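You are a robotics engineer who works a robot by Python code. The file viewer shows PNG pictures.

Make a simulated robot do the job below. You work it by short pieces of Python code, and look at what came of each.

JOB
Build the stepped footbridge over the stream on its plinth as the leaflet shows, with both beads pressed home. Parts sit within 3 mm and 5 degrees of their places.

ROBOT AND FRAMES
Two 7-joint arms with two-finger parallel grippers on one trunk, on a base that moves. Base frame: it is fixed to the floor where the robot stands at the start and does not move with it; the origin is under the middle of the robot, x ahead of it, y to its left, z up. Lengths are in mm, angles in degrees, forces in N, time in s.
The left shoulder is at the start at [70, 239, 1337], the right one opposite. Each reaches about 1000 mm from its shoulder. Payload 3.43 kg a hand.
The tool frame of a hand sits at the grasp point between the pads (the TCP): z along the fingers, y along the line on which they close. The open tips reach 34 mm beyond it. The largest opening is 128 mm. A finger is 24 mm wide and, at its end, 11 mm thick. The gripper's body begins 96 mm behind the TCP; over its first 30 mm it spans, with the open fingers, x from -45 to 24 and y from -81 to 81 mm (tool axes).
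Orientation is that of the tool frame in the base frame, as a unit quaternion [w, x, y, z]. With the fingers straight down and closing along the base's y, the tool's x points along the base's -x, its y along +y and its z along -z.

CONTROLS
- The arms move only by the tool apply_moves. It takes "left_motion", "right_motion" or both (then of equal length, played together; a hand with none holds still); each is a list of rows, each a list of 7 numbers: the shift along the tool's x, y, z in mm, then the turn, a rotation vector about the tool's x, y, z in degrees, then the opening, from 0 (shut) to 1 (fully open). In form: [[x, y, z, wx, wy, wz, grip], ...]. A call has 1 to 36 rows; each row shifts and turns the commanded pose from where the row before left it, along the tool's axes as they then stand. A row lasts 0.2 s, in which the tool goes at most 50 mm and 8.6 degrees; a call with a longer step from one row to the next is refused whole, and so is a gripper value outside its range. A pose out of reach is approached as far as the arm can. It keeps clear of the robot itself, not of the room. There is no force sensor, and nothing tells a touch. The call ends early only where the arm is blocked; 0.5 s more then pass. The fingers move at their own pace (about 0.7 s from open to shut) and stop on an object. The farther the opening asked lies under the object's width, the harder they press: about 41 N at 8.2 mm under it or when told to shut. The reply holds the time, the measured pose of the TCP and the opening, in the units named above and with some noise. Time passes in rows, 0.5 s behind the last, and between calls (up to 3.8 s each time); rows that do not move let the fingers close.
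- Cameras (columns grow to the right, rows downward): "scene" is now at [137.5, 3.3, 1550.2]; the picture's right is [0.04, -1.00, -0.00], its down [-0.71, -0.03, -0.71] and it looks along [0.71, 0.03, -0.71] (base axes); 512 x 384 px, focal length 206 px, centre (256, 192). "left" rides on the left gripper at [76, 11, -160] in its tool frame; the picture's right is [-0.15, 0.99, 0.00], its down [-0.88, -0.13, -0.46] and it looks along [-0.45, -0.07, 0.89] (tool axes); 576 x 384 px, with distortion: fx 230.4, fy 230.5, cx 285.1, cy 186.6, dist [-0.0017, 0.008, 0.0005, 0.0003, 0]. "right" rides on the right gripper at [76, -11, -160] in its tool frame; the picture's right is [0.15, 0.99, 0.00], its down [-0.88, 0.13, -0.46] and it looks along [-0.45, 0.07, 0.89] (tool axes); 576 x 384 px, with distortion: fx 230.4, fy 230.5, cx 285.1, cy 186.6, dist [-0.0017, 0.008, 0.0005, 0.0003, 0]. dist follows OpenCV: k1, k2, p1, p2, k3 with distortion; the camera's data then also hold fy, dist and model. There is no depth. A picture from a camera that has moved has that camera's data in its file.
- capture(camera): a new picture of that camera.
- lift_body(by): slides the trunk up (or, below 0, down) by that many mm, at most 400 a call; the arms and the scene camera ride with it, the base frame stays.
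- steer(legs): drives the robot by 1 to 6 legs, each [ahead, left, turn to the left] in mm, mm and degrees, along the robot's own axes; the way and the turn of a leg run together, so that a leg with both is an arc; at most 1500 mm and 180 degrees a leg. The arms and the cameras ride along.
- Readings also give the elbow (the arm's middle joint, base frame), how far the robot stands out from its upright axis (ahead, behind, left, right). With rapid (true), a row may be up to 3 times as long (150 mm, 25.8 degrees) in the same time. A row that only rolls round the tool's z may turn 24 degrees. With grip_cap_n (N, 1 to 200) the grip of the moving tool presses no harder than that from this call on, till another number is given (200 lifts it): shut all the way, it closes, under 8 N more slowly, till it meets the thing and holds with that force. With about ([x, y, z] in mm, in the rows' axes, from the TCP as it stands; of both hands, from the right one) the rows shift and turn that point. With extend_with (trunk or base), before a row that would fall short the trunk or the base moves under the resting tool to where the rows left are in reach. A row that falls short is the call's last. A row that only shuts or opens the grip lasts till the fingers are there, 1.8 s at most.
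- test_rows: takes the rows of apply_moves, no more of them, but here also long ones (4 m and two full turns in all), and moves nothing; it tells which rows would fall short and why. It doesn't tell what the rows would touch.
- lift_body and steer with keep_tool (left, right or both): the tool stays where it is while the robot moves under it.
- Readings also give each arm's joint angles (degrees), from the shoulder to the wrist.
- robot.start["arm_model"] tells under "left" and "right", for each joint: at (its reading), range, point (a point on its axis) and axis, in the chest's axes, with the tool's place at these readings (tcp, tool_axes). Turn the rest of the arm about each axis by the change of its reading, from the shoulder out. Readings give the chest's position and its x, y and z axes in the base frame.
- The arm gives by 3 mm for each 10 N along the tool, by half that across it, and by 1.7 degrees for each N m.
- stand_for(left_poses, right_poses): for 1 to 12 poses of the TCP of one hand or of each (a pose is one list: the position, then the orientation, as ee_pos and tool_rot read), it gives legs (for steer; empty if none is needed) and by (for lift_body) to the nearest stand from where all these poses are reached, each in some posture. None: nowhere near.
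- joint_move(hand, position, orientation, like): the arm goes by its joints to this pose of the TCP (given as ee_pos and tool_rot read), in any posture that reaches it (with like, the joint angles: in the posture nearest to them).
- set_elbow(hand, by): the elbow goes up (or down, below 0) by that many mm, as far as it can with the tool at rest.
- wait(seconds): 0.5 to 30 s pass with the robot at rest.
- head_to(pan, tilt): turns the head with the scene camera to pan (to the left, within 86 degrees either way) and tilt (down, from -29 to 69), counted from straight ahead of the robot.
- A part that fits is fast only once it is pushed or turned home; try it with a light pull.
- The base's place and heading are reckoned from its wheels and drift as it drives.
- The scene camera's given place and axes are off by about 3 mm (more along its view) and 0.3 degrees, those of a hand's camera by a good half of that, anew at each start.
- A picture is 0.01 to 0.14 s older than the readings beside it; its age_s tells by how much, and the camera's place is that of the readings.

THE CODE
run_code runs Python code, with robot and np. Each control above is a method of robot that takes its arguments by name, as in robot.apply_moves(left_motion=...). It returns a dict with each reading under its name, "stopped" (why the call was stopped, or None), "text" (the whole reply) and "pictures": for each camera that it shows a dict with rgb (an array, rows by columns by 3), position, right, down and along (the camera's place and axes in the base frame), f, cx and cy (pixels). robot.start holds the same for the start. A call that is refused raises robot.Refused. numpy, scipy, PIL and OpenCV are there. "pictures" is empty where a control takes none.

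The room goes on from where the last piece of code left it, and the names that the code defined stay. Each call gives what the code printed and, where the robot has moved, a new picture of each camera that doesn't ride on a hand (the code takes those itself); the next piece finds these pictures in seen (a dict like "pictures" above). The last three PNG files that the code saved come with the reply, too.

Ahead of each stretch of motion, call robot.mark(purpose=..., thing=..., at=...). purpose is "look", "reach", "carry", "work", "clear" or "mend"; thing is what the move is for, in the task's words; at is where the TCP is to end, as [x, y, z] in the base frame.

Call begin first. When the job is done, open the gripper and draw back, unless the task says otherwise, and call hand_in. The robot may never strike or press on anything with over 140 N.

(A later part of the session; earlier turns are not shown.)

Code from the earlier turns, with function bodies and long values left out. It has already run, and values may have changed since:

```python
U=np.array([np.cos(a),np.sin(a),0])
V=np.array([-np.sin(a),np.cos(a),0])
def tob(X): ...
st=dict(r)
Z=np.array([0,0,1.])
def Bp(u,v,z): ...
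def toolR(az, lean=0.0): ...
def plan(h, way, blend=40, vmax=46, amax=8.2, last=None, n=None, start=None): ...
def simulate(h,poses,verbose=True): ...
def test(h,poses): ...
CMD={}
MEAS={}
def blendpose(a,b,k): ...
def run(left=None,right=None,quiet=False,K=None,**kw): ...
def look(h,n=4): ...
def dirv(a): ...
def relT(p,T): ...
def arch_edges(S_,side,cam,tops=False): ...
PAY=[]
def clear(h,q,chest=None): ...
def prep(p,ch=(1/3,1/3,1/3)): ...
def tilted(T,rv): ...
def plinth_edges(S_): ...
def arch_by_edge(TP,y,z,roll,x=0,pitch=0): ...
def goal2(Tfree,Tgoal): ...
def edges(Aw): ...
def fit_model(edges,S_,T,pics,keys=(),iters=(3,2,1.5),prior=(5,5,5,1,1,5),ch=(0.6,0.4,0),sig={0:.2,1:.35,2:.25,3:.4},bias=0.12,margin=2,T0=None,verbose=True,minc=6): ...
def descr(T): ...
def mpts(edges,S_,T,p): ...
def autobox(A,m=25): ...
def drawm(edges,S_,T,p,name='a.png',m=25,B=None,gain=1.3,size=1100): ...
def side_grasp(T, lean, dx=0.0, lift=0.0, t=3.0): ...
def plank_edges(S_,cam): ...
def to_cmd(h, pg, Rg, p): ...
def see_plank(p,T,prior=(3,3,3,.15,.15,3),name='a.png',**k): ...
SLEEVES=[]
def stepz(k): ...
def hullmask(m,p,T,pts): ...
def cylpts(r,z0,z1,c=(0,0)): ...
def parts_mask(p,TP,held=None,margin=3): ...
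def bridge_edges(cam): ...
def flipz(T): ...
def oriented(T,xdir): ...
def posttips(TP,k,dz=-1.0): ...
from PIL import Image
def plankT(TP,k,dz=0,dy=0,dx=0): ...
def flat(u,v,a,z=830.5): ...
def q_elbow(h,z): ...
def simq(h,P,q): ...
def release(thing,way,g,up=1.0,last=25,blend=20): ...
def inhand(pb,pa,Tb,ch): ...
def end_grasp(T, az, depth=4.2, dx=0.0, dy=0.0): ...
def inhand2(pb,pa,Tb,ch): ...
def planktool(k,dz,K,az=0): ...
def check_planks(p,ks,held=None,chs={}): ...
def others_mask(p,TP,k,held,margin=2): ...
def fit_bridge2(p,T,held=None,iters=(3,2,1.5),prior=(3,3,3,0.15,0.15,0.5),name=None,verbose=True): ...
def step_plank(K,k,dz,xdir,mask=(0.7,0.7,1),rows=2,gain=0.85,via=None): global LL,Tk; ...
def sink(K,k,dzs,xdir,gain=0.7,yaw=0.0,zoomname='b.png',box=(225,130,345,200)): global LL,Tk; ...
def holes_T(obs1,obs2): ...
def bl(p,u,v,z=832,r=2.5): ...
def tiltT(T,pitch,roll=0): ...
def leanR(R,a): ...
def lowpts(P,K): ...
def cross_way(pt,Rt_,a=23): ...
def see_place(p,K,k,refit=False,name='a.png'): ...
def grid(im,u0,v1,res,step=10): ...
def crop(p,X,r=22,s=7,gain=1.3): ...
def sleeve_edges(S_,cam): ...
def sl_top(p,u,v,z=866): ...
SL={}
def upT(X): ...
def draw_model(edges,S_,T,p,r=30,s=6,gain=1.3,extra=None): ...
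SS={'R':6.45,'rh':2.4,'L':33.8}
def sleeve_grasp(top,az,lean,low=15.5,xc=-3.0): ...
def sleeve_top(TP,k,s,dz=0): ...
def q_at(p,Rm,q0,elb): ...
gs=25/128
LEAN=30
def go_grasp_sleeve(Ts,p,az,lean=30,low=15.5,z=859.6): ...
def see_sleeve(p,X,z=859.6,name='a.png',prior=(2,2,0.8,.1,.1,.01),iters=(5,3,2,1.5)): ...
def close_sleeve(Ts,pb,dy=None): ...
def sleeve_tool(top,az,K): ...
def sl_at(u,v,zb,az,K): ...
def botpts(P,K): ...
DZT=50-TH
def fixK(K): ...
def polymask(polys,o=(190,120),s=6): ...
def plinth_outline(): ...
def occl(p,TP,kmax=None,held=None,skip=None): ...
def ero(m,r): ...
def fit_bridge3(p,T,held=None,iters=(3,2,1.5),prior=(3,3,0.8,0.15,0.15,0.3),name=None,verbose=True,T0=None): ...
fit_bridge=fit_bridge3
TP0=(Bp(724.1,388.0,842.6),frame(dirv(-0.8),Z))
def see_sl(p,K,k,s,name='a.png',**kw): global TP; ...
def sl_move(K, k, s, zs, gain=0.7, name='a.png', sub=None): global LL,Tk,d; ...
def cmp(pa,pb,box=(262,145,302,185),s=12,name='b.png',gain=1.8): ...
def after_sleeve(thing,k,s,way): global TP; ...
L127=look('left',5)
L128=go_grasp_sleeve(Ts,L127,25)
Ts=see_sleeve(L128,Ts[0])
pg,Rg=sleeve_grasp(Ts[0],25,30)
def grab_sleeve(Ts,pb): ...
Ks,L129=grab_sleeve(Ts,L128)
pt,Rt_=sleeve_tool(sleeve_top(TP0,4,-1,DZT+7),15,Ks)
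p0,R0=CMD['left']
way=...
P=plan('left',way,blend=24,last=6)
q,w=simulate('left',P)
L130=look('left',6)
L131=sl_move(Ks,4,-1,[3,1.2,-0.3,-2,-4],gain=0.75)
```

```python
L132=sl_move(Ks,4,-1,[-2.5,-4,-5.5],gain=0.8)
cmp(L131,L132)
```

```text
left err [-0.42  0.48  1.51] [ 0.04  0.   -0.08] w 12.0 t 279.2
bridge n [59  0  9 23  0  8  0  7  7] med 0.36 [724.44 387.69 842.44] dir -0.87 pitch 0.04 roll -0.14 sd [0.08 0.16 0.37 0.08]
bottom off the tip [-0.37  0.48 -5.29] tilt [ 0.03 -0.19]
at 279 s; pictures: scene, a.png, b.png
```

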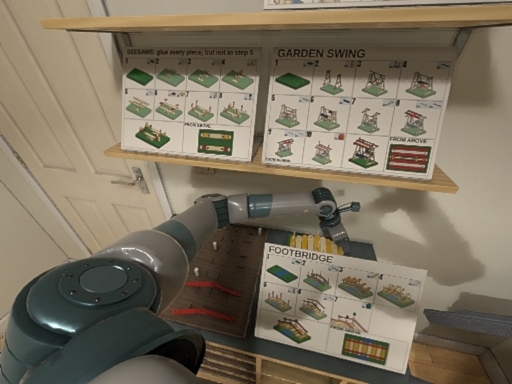

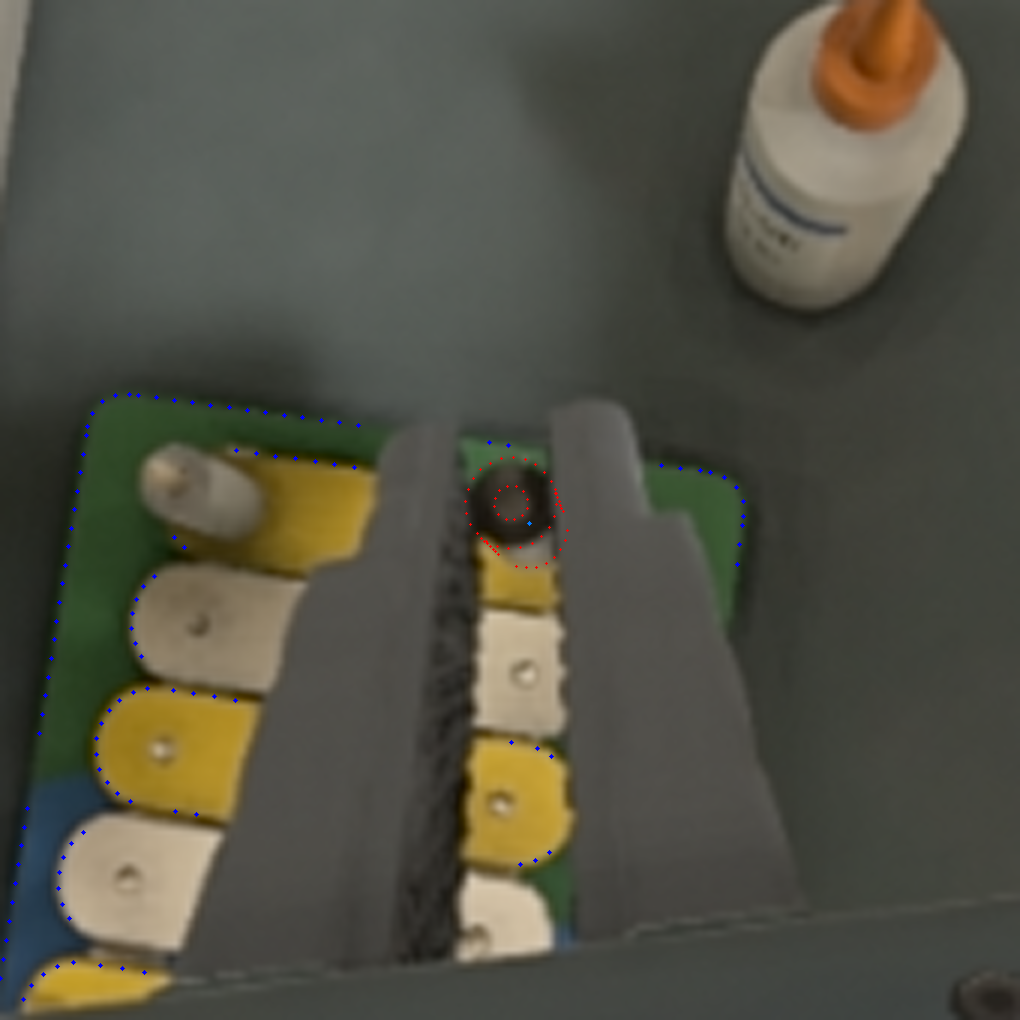

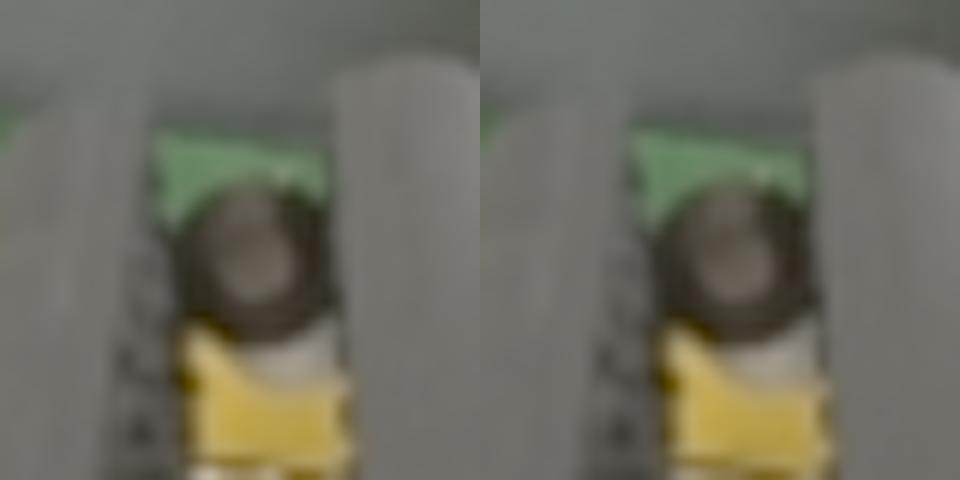

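```python
SLIDE=[-8,-14,-22,-31,-38.5,-43,-45,-45]
L133=sl_move(Ks,4,-1,SLIDE,gain=0.5)
cmp(L132,L133)
```

```text
left err [-0.46  0.32  2.95] [ 0.04  0.02 -0.06] w 12.0 t 280.9
bridge n [67  0 11 32  0  0  0  7  7] med 0.36 [723.58 386.78 842.65] dir -0.82 pitch -0.02 roll -0.06 sd [0.07 0.15 0.29 0.08]
bottom off the tip [  0.53   1.04 -43.62] tilt [-0.01 -0.11]
at 281 s; pictures: scene, a.png, b.png
```

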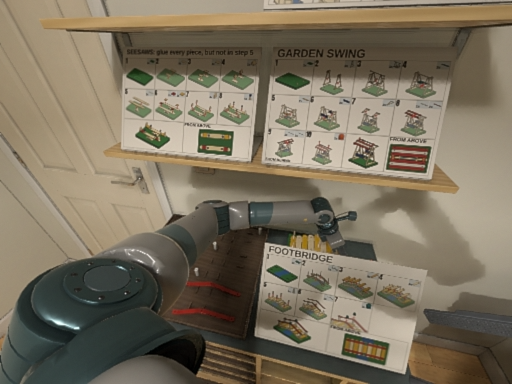

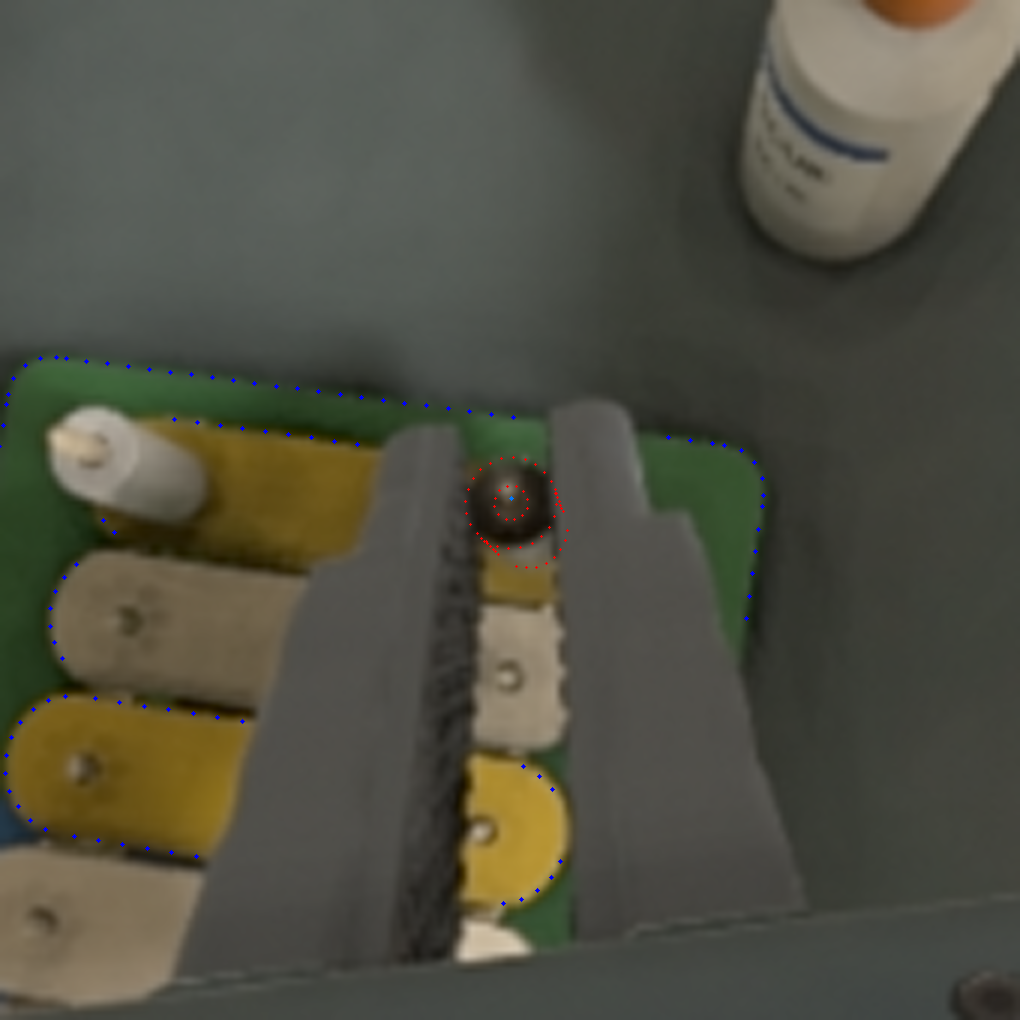

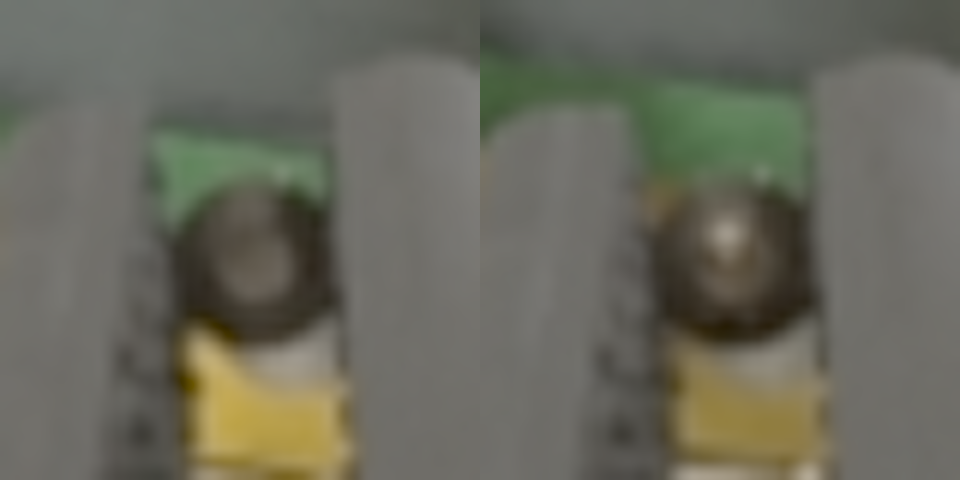

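```python
R0=CMD['left'][1]
CMD['left']=blendpose(CMD['left'],MEAS['left'],0.4)
L134=after_sleeve('second white sleeve',4,-1,[(Bp(782,362,975),R0,gs)])
pg,Rg=sleeve_grasp(SL['S4'],50,LEAN,low=13); ph=pg+36*Z
P=plan('left',[(Bp(750,374,980),R0,gs),(Bp(660,388,979),toolR(25,30),gs),(ph+24*Z+45*U-12*V,Rg,gs),(ph,Rg,gs)],blend=20,last=8)
q,w=simulate('left',P); simq('left',[(pg,Rg,gs)],q)
assert min(v[0] for v in w.values())>=9
robot.mark(purpose='reach',thing='third white sleeve',at=list(map(float,pg)))
run(left=P+[P[-1]])
L135=look('left',5)
Ts=see_sleeve(L135,SL['S4'])
```

```text
left 4 rows; end q [  57.   40.  -62.   94. -115.   67.    2.] elbow [ 348.  221. 1160.] {'shelf': (30, 'wrist', 3), 'leaf': (48, 'body', 0), 'wall': (71, 'body', 3), 'glue': (44, 'finger', 0), 'bench': (108, 'body', 0), 'pay-leaf': (130, 'load', 0)}
left err [-0.5   0.63  0.3 ] [ 0.01 -0.01 -0.07] w 25.4 t 282.7
bridge n [68  0 16 11  0  5  0  5  2] med 0.26 [724.74 387.04 842.94] dir -0.77 pitch 0.11 roll -0.05 sd [0.09 0.17 0.39 0.09]
left 11 rows; end q [  38.   70.  -58.   99. -120.   47.   22.] elbow [ 135.  136. 1213.] {'shelf': (26, 'wrist', 1), 'leaf': (77, 'body', 0), 'wall': (31, 'finger', 10), 'glue': (86, 'finger', 0), 'bench': (108, 'body', 10)}
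[  36.   68.  -59.   96. -122.   44.   22.] [ 143.  136. 1196.] {'shelf': (72, 'fore', 0), 'leaf': (127, 'body', 0), 'wall': (31, 'finger', 0), 'glue': (378, 'body', 0), 'bench': (72, 'body', 0)}
left err [-1.33 -0.99  0.95] [ 0.07 -0.11  0.08] w 25.4 t 286.2
left tcp [463.8 434.1 910.8] tips [474.7 447.1 881.4] w 25.4 q [  37.   70.  -56.   99. -120.   47.   22.] elbow [ 131.  136. 1211.] {'shelf': (54, 'fore'), 'leaf': (130, 'body'), 'wall': (32, 'finger'), 'glue': (380, 'body'), 'bench': (106, 'body')}
fit n [47] med 0.4 sd [0.09 0.17 1.02 0.1  0.12 0.01]
[475.34 445.42 858.86] in tool [-11.75   1.71  53.69]
at 286 s; pictures: scene, c.png, a.png
```

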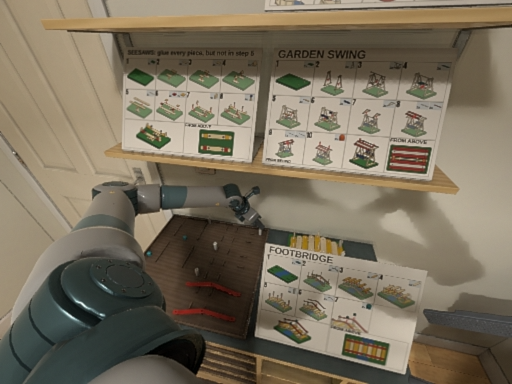

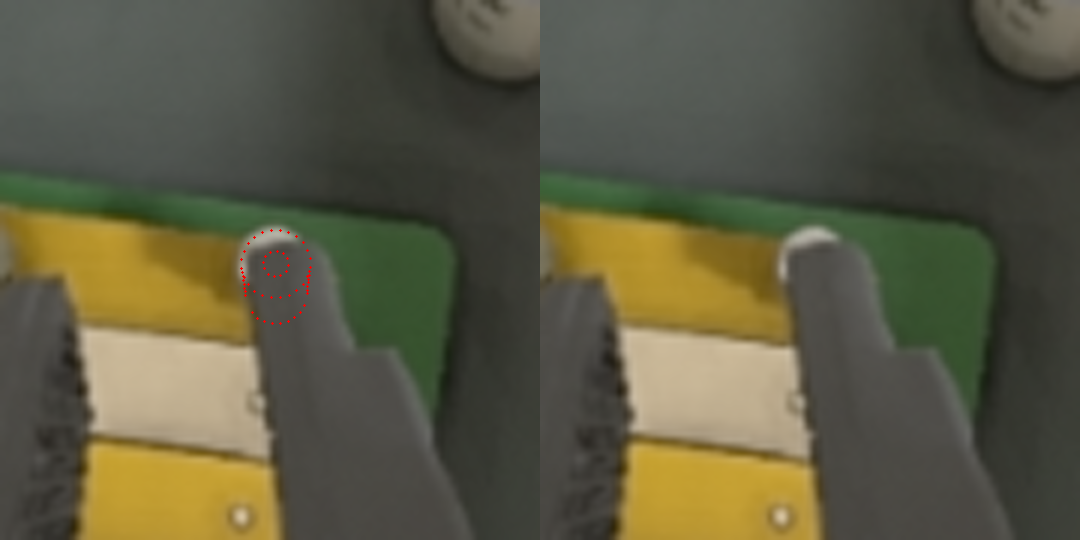

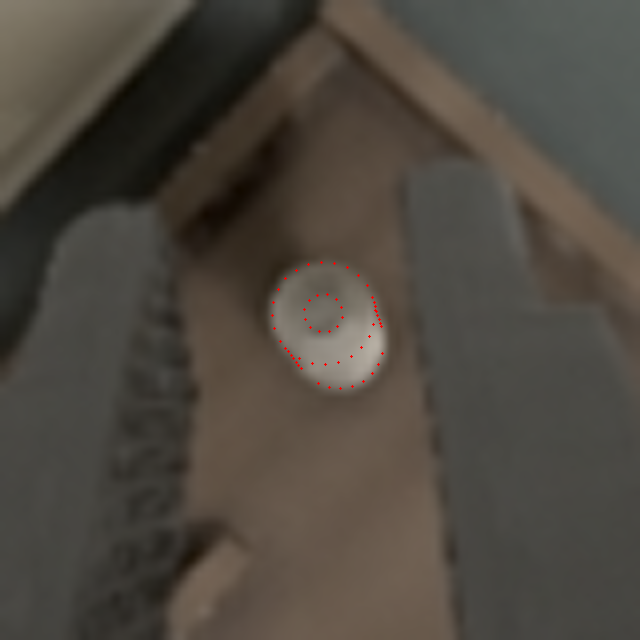

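```python
L136=go_grasp_sleeve(Ts,L135,50,low=13)
Ts=see_sleeve(L136,Ts[0])
pg,Rg=sleeve_grasp(Ts[0],50,30,13); print(tob(pg)-tob(L136['tcp']))
```

```text
left err [1.86 0.27 0.17] [-0.06  0.25  0.08] w 25.4 t 287.4
fit n [40] med 0.39 sd [0.06 0.18 0.89 0.21 0.1  0.01]
[475.36 445.86 858.98] in tool [ 3.65 -1.65 19.43]
[-2.3 -0.1 -0.4]
at 287 s; pictures: scene, a.png
```

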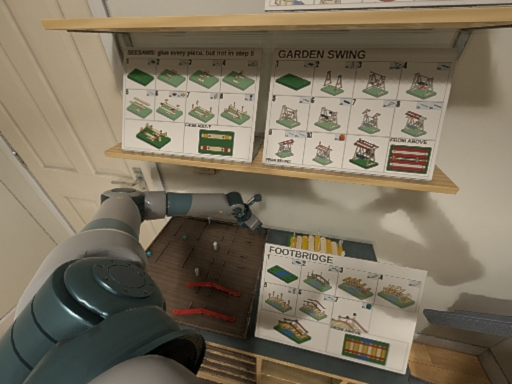

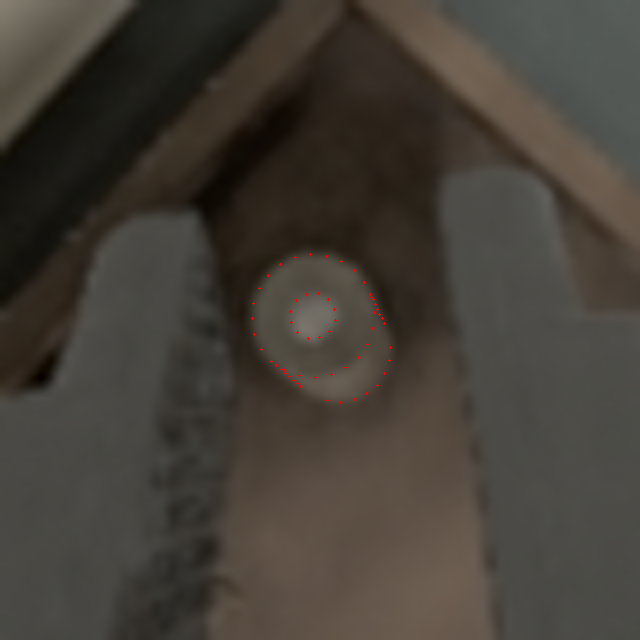

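```python
def grab_sleeve(Ts,pb):
    K,pa=close_sleeve(Ts,pb); Kb=relT(pb,Ts); w=0.8 if abs(Kb[0][1]-0.15)>0.8 else 0.4
    assert 11<st['left_width']<13
    return fixK(((1-w)*Kb[0]+w*K[0],Kb[1])),pa
Ks,L137=grab_sleeve(Ts,L136)
pt,Rt_=sleeve_tool(sleeve_top(TP0,0,1,DZT+7),38,Ks); p0,R0=CMD['left']
way=[(p0+45*Z,R0,None),sl_at(570,425,920,44,Ks),(pt-55*U,Rt_,None),(pt,Rt_,None)]
P=plan('left',way,blend=24,last=6); q,w=simulate('left',P); simq('left',[(pt-(DZT+7)*Z,Rt_,0)],q); botpts(P,Ks)
assert min(v[0] for v in w.values())>=9
robot.mark(purpose='carry',thing='third white sleeve',at=list(map(float,pt-(DZT+7)*Z)))
run(left=P+[P[-1]])
L138=look('left',6); TP=TP0
Tk,d=see_sl(L138,Ks,0,1)
```

```text
left err [1.15 1.09 0.12] [-0.36  0.25 -0.1 ] w 11.8 t 288.7
fit n [14] med 0.4 sd [0.13 0.13 0.1  0.1  0.1  0.01]
K [ 3.9 -0.1 19.6] before [ 3.6 -1.6 19.4] w 11.8
left 11 rows; end q [  56.   45.  -59.   97. -124.   70.   24.] elbow [ 308.  215. 1168.] {'shelf': (13, 'wrist', 7), 'leaf': (95, 'body', 4), 'wall': (36, 'finger', 0), 'glue': (147, 'finger', 10), 'bench': (87, 'body', 0), 'pay-leaf': (207, 'load', 6)}
[  52.   44.  -60.   94. -127.   65.   23.] [ 309.  205. 1146.] {'shelf': (65, 'wrist', 0), 'leaf': (86, 'fore', 0), 'wall': (51, 'body', 0), 'glue': (148, 'finger', 0), 'bench': (136, 'body', 0), 'pay-leaf': (198, 'load', 0)}
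(474, 446, 842) (484, 444, 873) (518, 436, 893) (553, 429, 911) (591, 424, 925) (630, 422, 934) (670, 420, 942) (695, 420, 944) (710, 420, 944) (719, 420, 944) (725, 420, 944) left err [ 2.08 -0.05  0.07] [-0.05  0.26  0.14] w 11.7 t 291.7
left tcp [715.5 411.7 992.5] tips [728.7 422.  962.9] w 11.7 q [  55.   45.  -59.   98. -125.   70.   24.] elbow [ 312.  213. 1168.] {'shelf': (10, 'wrist'), 'leaf': (99, 'body'), 'wall': (48, 'body'), 'glue': (149, 'finger'), 'bench': (191, 'body'), 'pay-leaf': (210, 'load')}
bridge n [87  0 22 36  5 17  3 13  7] med 0.31 [724.62 388.39 843.08] dir -0.84 pitch 0.16 roll 0.00 sd [0.08 0.07 0.24 0.05]
bottom off the tip [ 1.57 -0.43  6.54] tilt [0.41 0.05]
at 292 s; pictures: scene, c.png, a.png
```

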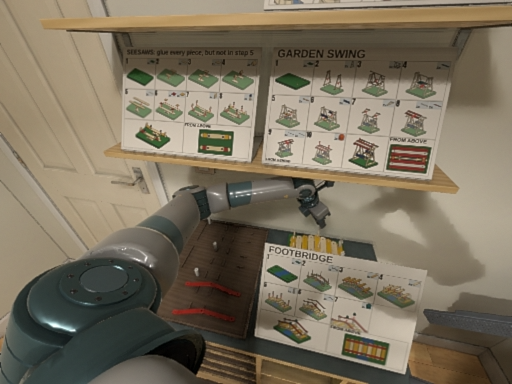

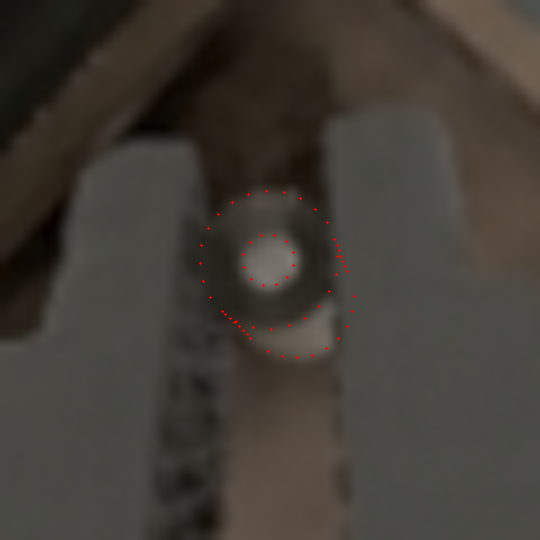

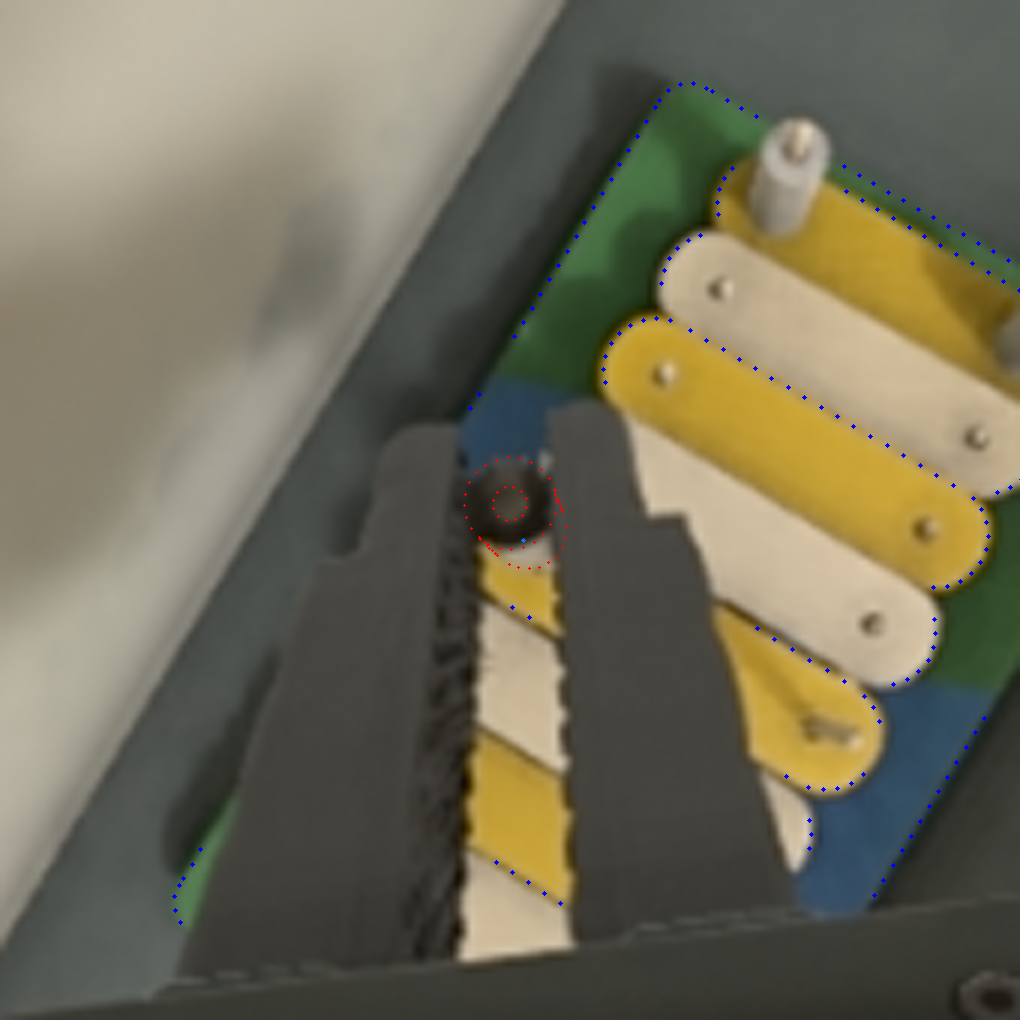

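```python
L139=sl_move(Ks,0,1,[3.5,1.5,1.5],gain=0.8)
```

```text
left err [-0.01  0.52 -0.28] [-0.04  0.09  0.05] w 11.7 t 292.6
bridge n [88  0 22 36  4 18  4 12  7] med 0.28 [724.   388.55 842.4 ] dir -0.81 pitch 0.16 roll -0.03 sd [0.09 0.07 0.24 0.05]
bottom off the tip [0.11 0.22 1.89] tilt [0.4  0.04]
at 293 s; pictures: scene, a.png
```

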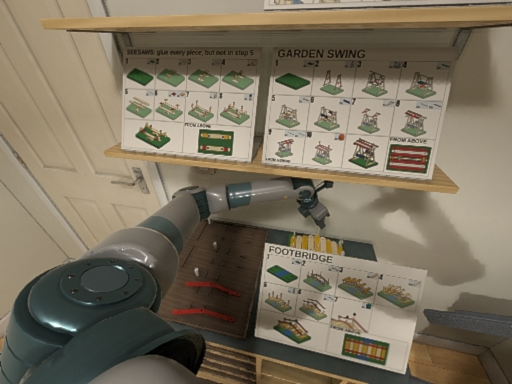

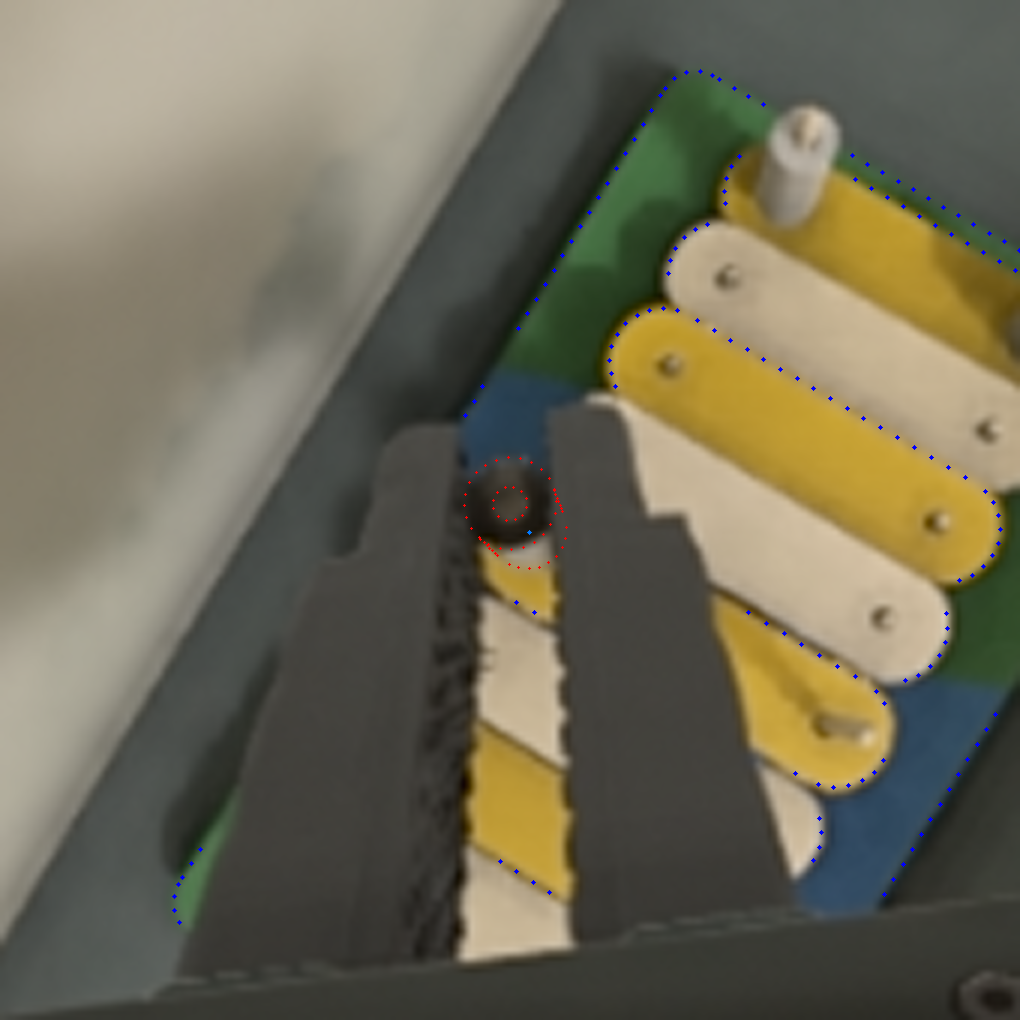

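```python
L140=sl_move(Ks,0,1,[0.5,-1,-3,-5],gain=0.5)
cmp(L139,L140)
```

```text
left err [-0.57  0.37 -0.2 ] [-0.03  0.09  0.06] w 11.7 t 293.7
bridge n [91  0 22 37  4 19  4 12  8] med 0.33 [723.89 388.62 842.32] dir -0.79 pitch 0.16 roll -0.08 sd [0.08 0.06 0.23 0.05]
bottom off the tip [-0.39 -0.19 -4.8 ] tilt [ 0.4  -0.01]
at 294 s; pictures: scene, a.png, b.png
```

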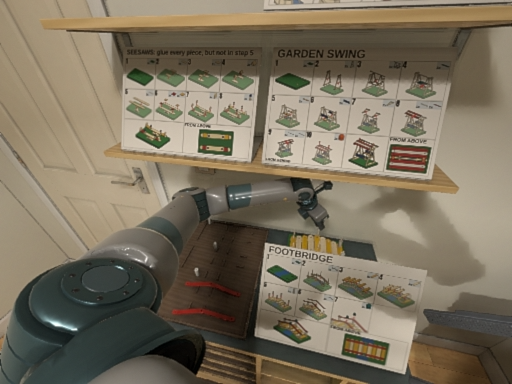

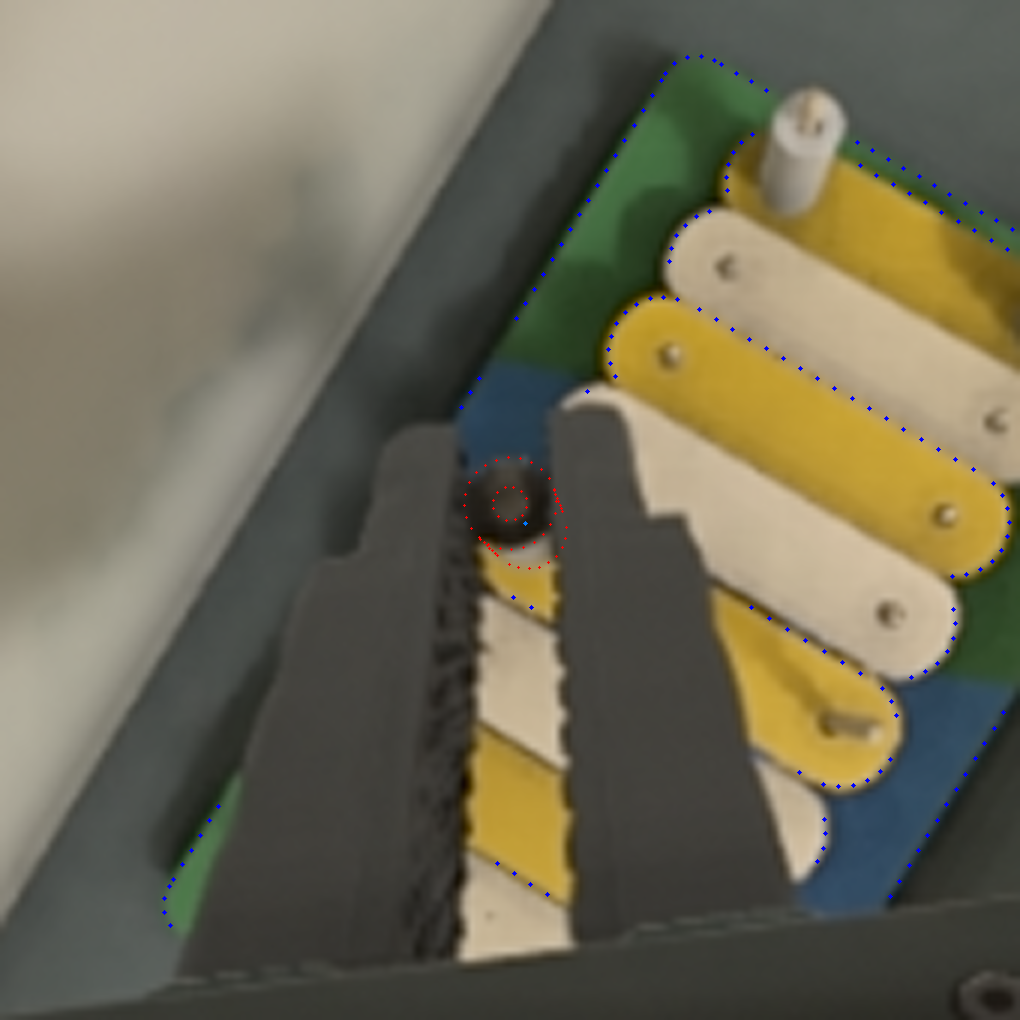

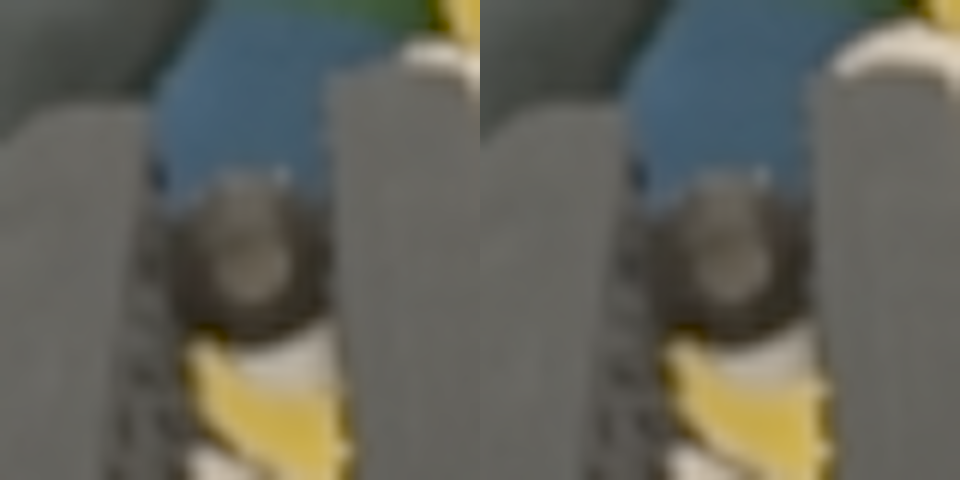

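```python
SLIDE=[-8,-14,-22,-31,-38.5,-42.8,-44.6,-44.6]
L141=sl_move(Ks,0,1,SLIDE,gain=0.4)
cmp(L140,L141)
```

```text
left err [ 0.53 -0.81 -0.5 ] [-0.08  0.04  0.05] w 11.7 t 295.5
bridge n [104   0  24  37   3  22   4  12  13] med 0.33 [724.66 386.42 842.35] dir -0.83 pitch 0.19 roll -0.01 sd [0.07 0.05 0.16 0.04]
bottom off the tip [ -0.     0.99 -44.97] tilt [0.39 0.1 ]
at 296 s; pictures: scene, a.png, b.png
```

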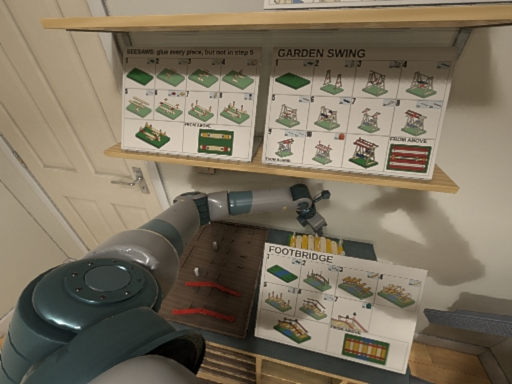

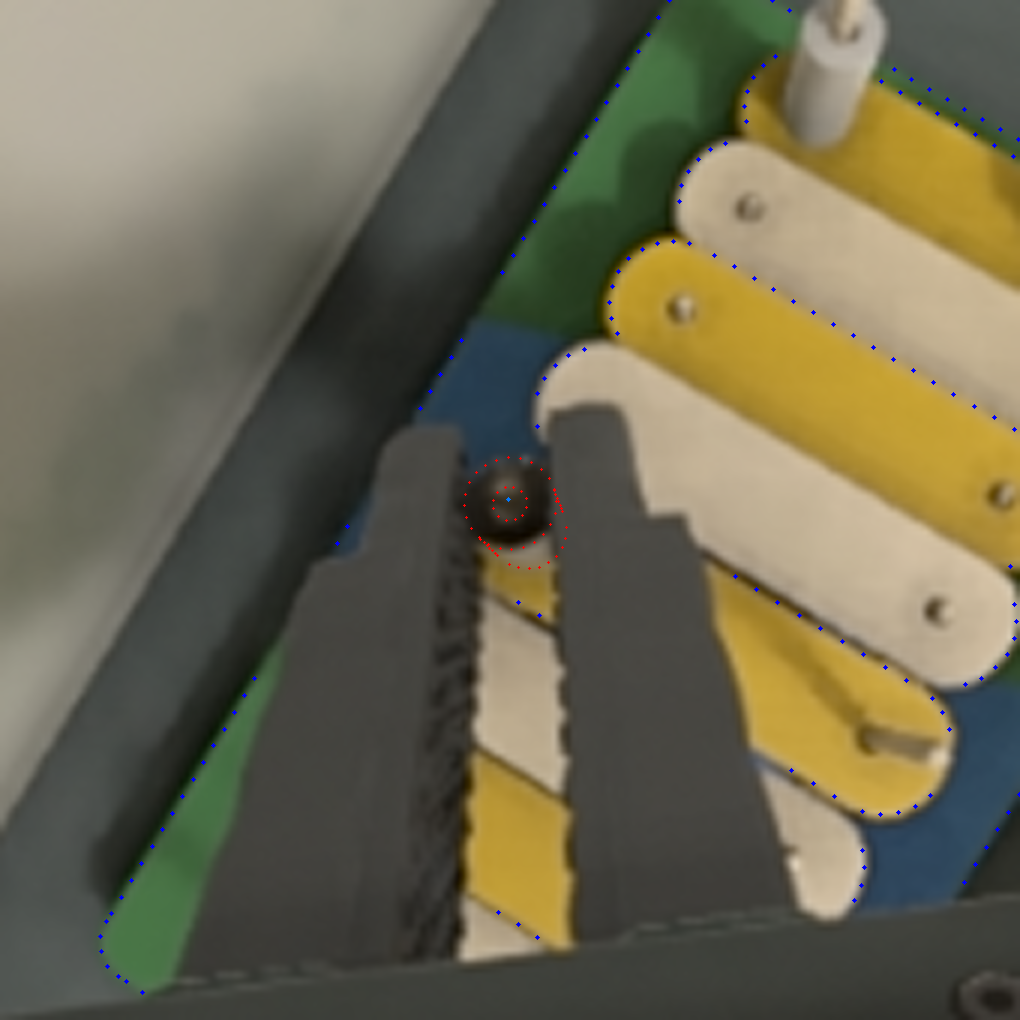

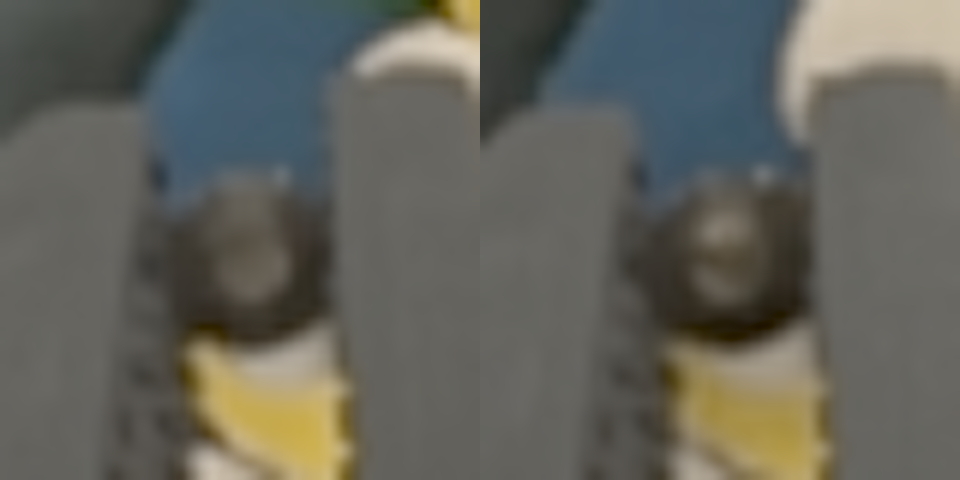

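```python
def after_sleeve(thing,k,s,way,rise=40):
    global TP
    p0,R0=CMD['left']
    P=release(thing,[(p0+rise*Z,R0,gs)]+way,gs,up=-0.3,blend=10)
    run(left=P,quiet=True); SLEEVES.append((k,s)); PAY[:]=[]
    p=look('left',5); TP=fit_bridge(p,TP)
    Image.fromarray(np.hstack([draw_model(sleeve_edges,SS,upT(sleeve_top(TP,k,s)),p,r=45,s=6),crop(p,sleeve_top(TP,k,s)-0.4*SS['L']*Z,45,6)[0]])).save('c.png')
    return p
p0,R0=CMD['left']
L142=after_sleeve('third white sleeve',0,1,[(p0+41*Z-32*dirv(38),R0,gs)])
pg,Rg=sleeve_grasp(SL['S2'],25,LEAN,low=13); ph=pg+36*Z
P=plan('left',[(Bp(590,375,966),R0,gs),(ph+16*Z+50*U+8*V,Rg,gs),(ph,Rg,gs)],blend=30,last=8)
q,w=simulate('left',P); q=simq('left',[(pg,Rg,gs)],q); test('left',P)
assert min(v[0] for v in w.values())>=9
```

```text
left 4 rows; end q [  53.   49.  -60.  102. -125.   69.   26.] elbow [ 276.  207. 1171.] {'shelf': (20, 'wrist', 3), 'leaf': (79, 'body', 3), 'wall': (48, 'body', 0), 'glue': (151, 'finger', 0), 'bench': (140, 'body', 0), 'pay-leaf': (188, 'load', 3)}
left err [-0.2   0.65 -0.63] [-0.1   0.04  0.14] w 25.0 t 297.4
bridge n [78  0 23 36 10 25  1 11 14] med 0.27 [723.73 387.94 842.62] dir -0.69 pitch 0.13 roll -0.05 sd [0.09 0.08 0.25 0.06]
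left 12 rows; end q [ 31.  95. -74. 102. -62.  23. -53.] elbow [  46.   56. 1348.] {'shelf': (24, 'wrist', 0), 'leaf': (58, 'body', 2), 'wall': (71, 'body', 0), 'glue': (180, 'finger', 0), 'bench': (108, 'body', 11)}
[ 29.  92. -75.  99. -60.  21. -56.] [  52.   66. 1325.] {'shelf': (71, 'fore', 0), 'leaf': (233, 'finger', 0), 'wall': (126, 'body', 0), 'glue': (561, 'finger', 0), 'bench': (72, 'body', 0)}
every row is in reach
at 297 s; pictures: scene, c.png
```

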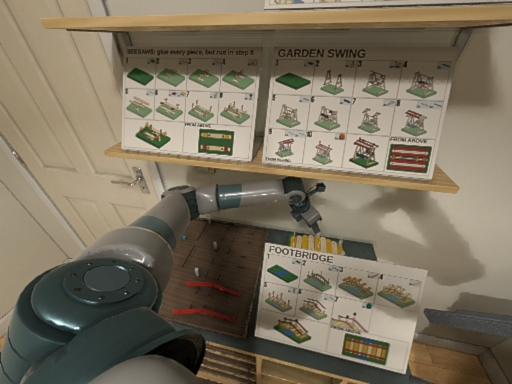

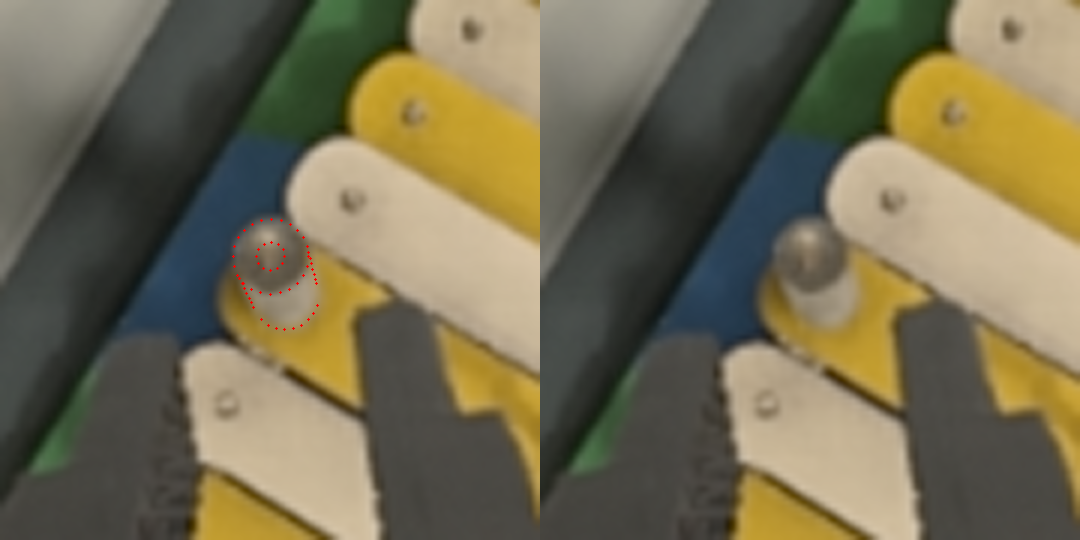

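```python
pg,Rg=sleeve_grasp(SL['S2'],15,LEAN,low=13); ph=pg+36*Z
P=plan('left',[(Bp(590,375,966),toolR(32,30),gs),(ph+16*Z+50*U+8*V,Rg,gs),(ph,Rg,gs)],blend=30,last=8)
q,w=simulate('left',P)
assert min(v[0] for v in w.values())>=9
robot.mark(purpose='reach',thing='fourth white sleeve',at=list(map(float,pg)))
run(left=P+[P[-1]])
L143=look('left',5)
Ts=see_sleeve(L143,SL['S2'])
```

```text
left 12 rows; end q [ 30.  94. -71.  97. -54.  31. -70.] elbow [  49.   62. 1339.] {'shelf': (25, 'wrist', 0), 'leaf': (62, 'body', 2), 'wall': (70, 'body', 0), 'glue': (180, 'finger', 0), 'bench': (108, 'body', 11)}
left err [-0.62  2.32 -0.33] [-0.11 -0.33  0.15] w 25.0 t 300.2
left tcp [285.4 322.5 910. ] tips [301.9 326.9 880.7] w 25.0 q [ 24.  94. -65.  97. -52.  31. -71.] elbow [  50.   64. 1336.] {'shelf': (45, 'fore'), 'leaf': (240, 'finger'), 'wall': (109, 'body'), 'glue': (565, 'finger'), 'bench': (105, 'body')}
fit n [43] med 0.49 sd [0.12 0.1  0.75 0.1  0.13 0.01]
[299.68 323.26 859.63] in tool [-13.31   3.76  50.48]
at 300 s; pictures: scene, a.png
```

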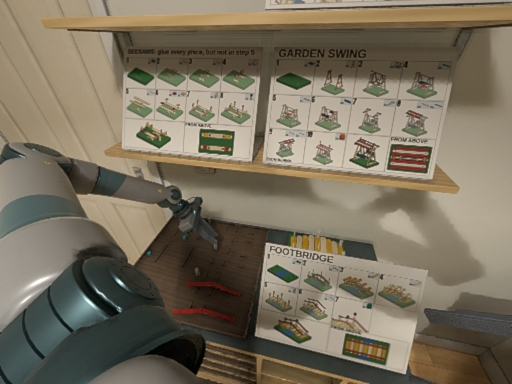

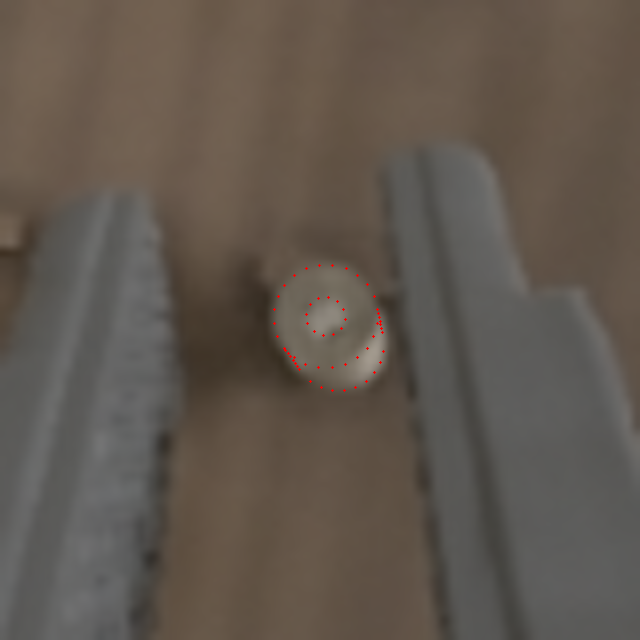

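```python
L144=go_grasp_sleeve(Ts,L143,15,low=13)
Ts=see_sleeve(L144,Ts[0])
pg,Rg=sleeve_grasp(Ts[0],15,30,13); print(tob(pg)-tob(L144['tcp']))
```

```text
left err [-0.35  0.49 -0.73] [ 0.07  0.03 -0.18] w 25.0 t 301.4
fit n [54] med 0.27 sd [0.15 0.14 1.   0.1  0.11 0.01]
[300.33 324.05 858.53] in tool [ 5.86 -1.02 20.8 ]
[ 0.7  1.2 -0.5]
at 301 s; pictures: scene, a.png
```

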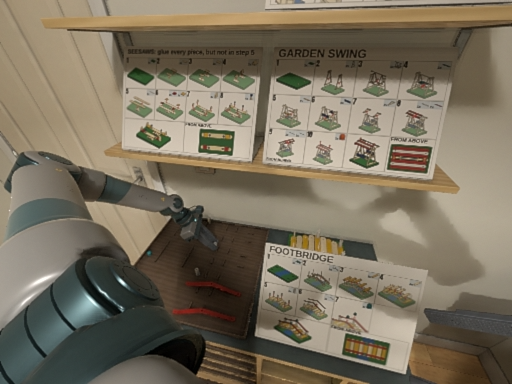

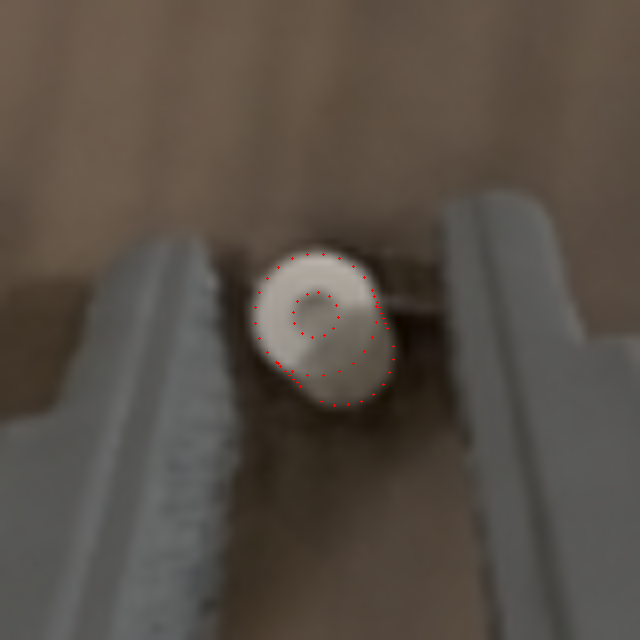

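```python
Ks,L145=grab_sleeve(Ts,L144)
pt,Rt_=sleeve_tool(sleeve_top(TP0,0,-1,DZT+7),15,Ks); p0,R0=CMD['left']
way=[(p0+36*Z,R0,None),sl_at(570,362,918,15,Ks),(pt-55*U,Rt_,None),(pt,Rt_,None)]
P=plan('left',way,blend=24,last=6); q,w=simulate('left',P); simq('left',[(pt-(DZT+7)*Z,Rt_,0)],q); botpts(P,Ks)
assert min(v[0] for v in w.values())>=9
robot.mark(purpose='carry',thing='fourth white sleeve',at=list(map(float,pt-(DZT+7)*Z)))
run(left=P+[P[-1]])
L146=look('left',6); TP=TP0
Tk,d=see_sl(L146,Ks,0,-1)
```

```text
left err [ 0.17 -0.02 -0.19] [-0.04  0.06 -0.19] w 12.1 t 303.2
fit n [22] med 0.32 sd [0.07 0.13 0.1  0.1  0.1  0.01]
K [ 6.1  0.  20.9] before [ 5.9 -1.  20.8] w 12.1
left 14 rows; end q [  54.   50.  -59.  103. -112.   67.    1.] elbow [ 274.  208. 1173.] {'shelf': (15, 'wrist', 10), 'leaf': (62, 'body', 9), 'wall': (76, 'body', 7), 'glue': (144, 'finger', 13), 'bench': (89, 'body', 0), 'pay-leaf': (141, 'load', 5)}
[  50.   48.  -61.  100. -115.   62.   -1.] [ 276.  199. 1151.] {'shelf': (66, 'fore', 0), 'leaf': (53, 'body', 0), 'wall': (82, 'body', 0), 'glue': (144, 'finger', 0), 'bench': (137, 'body', 0), 'pay-leaf': (137, 'load', 0)}
(301, 324, 844) (326, 327, 867) (368, 333, 876) (411, 339, 884) (453, 345, 893) (495, 351, 902) (537, 357, 911) (580, 361, 921) (622, 359, 931) (664, 356, 941) (692, 356, 944) (708, 356, 944) (718, 356, 944) (724, 356, 944) left err [ 1.11 -3.53 -1.14] [-0.01  0.02 -0.18] w 11.8 t 307.2
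left tcp [709.2 349.6 991.8] tips [725.6 353.9 962.3] w 11.8 q [  54.   50.  -60.  104. -112.   66.    2.] elbow [ 274.  209. 1173.] {'shelf': (16, 'wrist'), 'leaf': (59, 'body'), 'wall': (85, 'body'), 'glue': (143, 'finger'), 'bench': (188, 'body'), 'pay-leaf': (142, 'load')}
bridge n [104   5  21  36  18  16   7  11   7  11] med 0.34 [723.35 387.88 843.71] dir -0.76 pitch 0.23 roll -0.04 sd [0.08 0.08 0.24 0.05]
bottom off the tip [ 2.28 -3.52  4.71] tilt [ 0.26 -0.03]
at 307 s; pictures: scene, c.png, a.png
```

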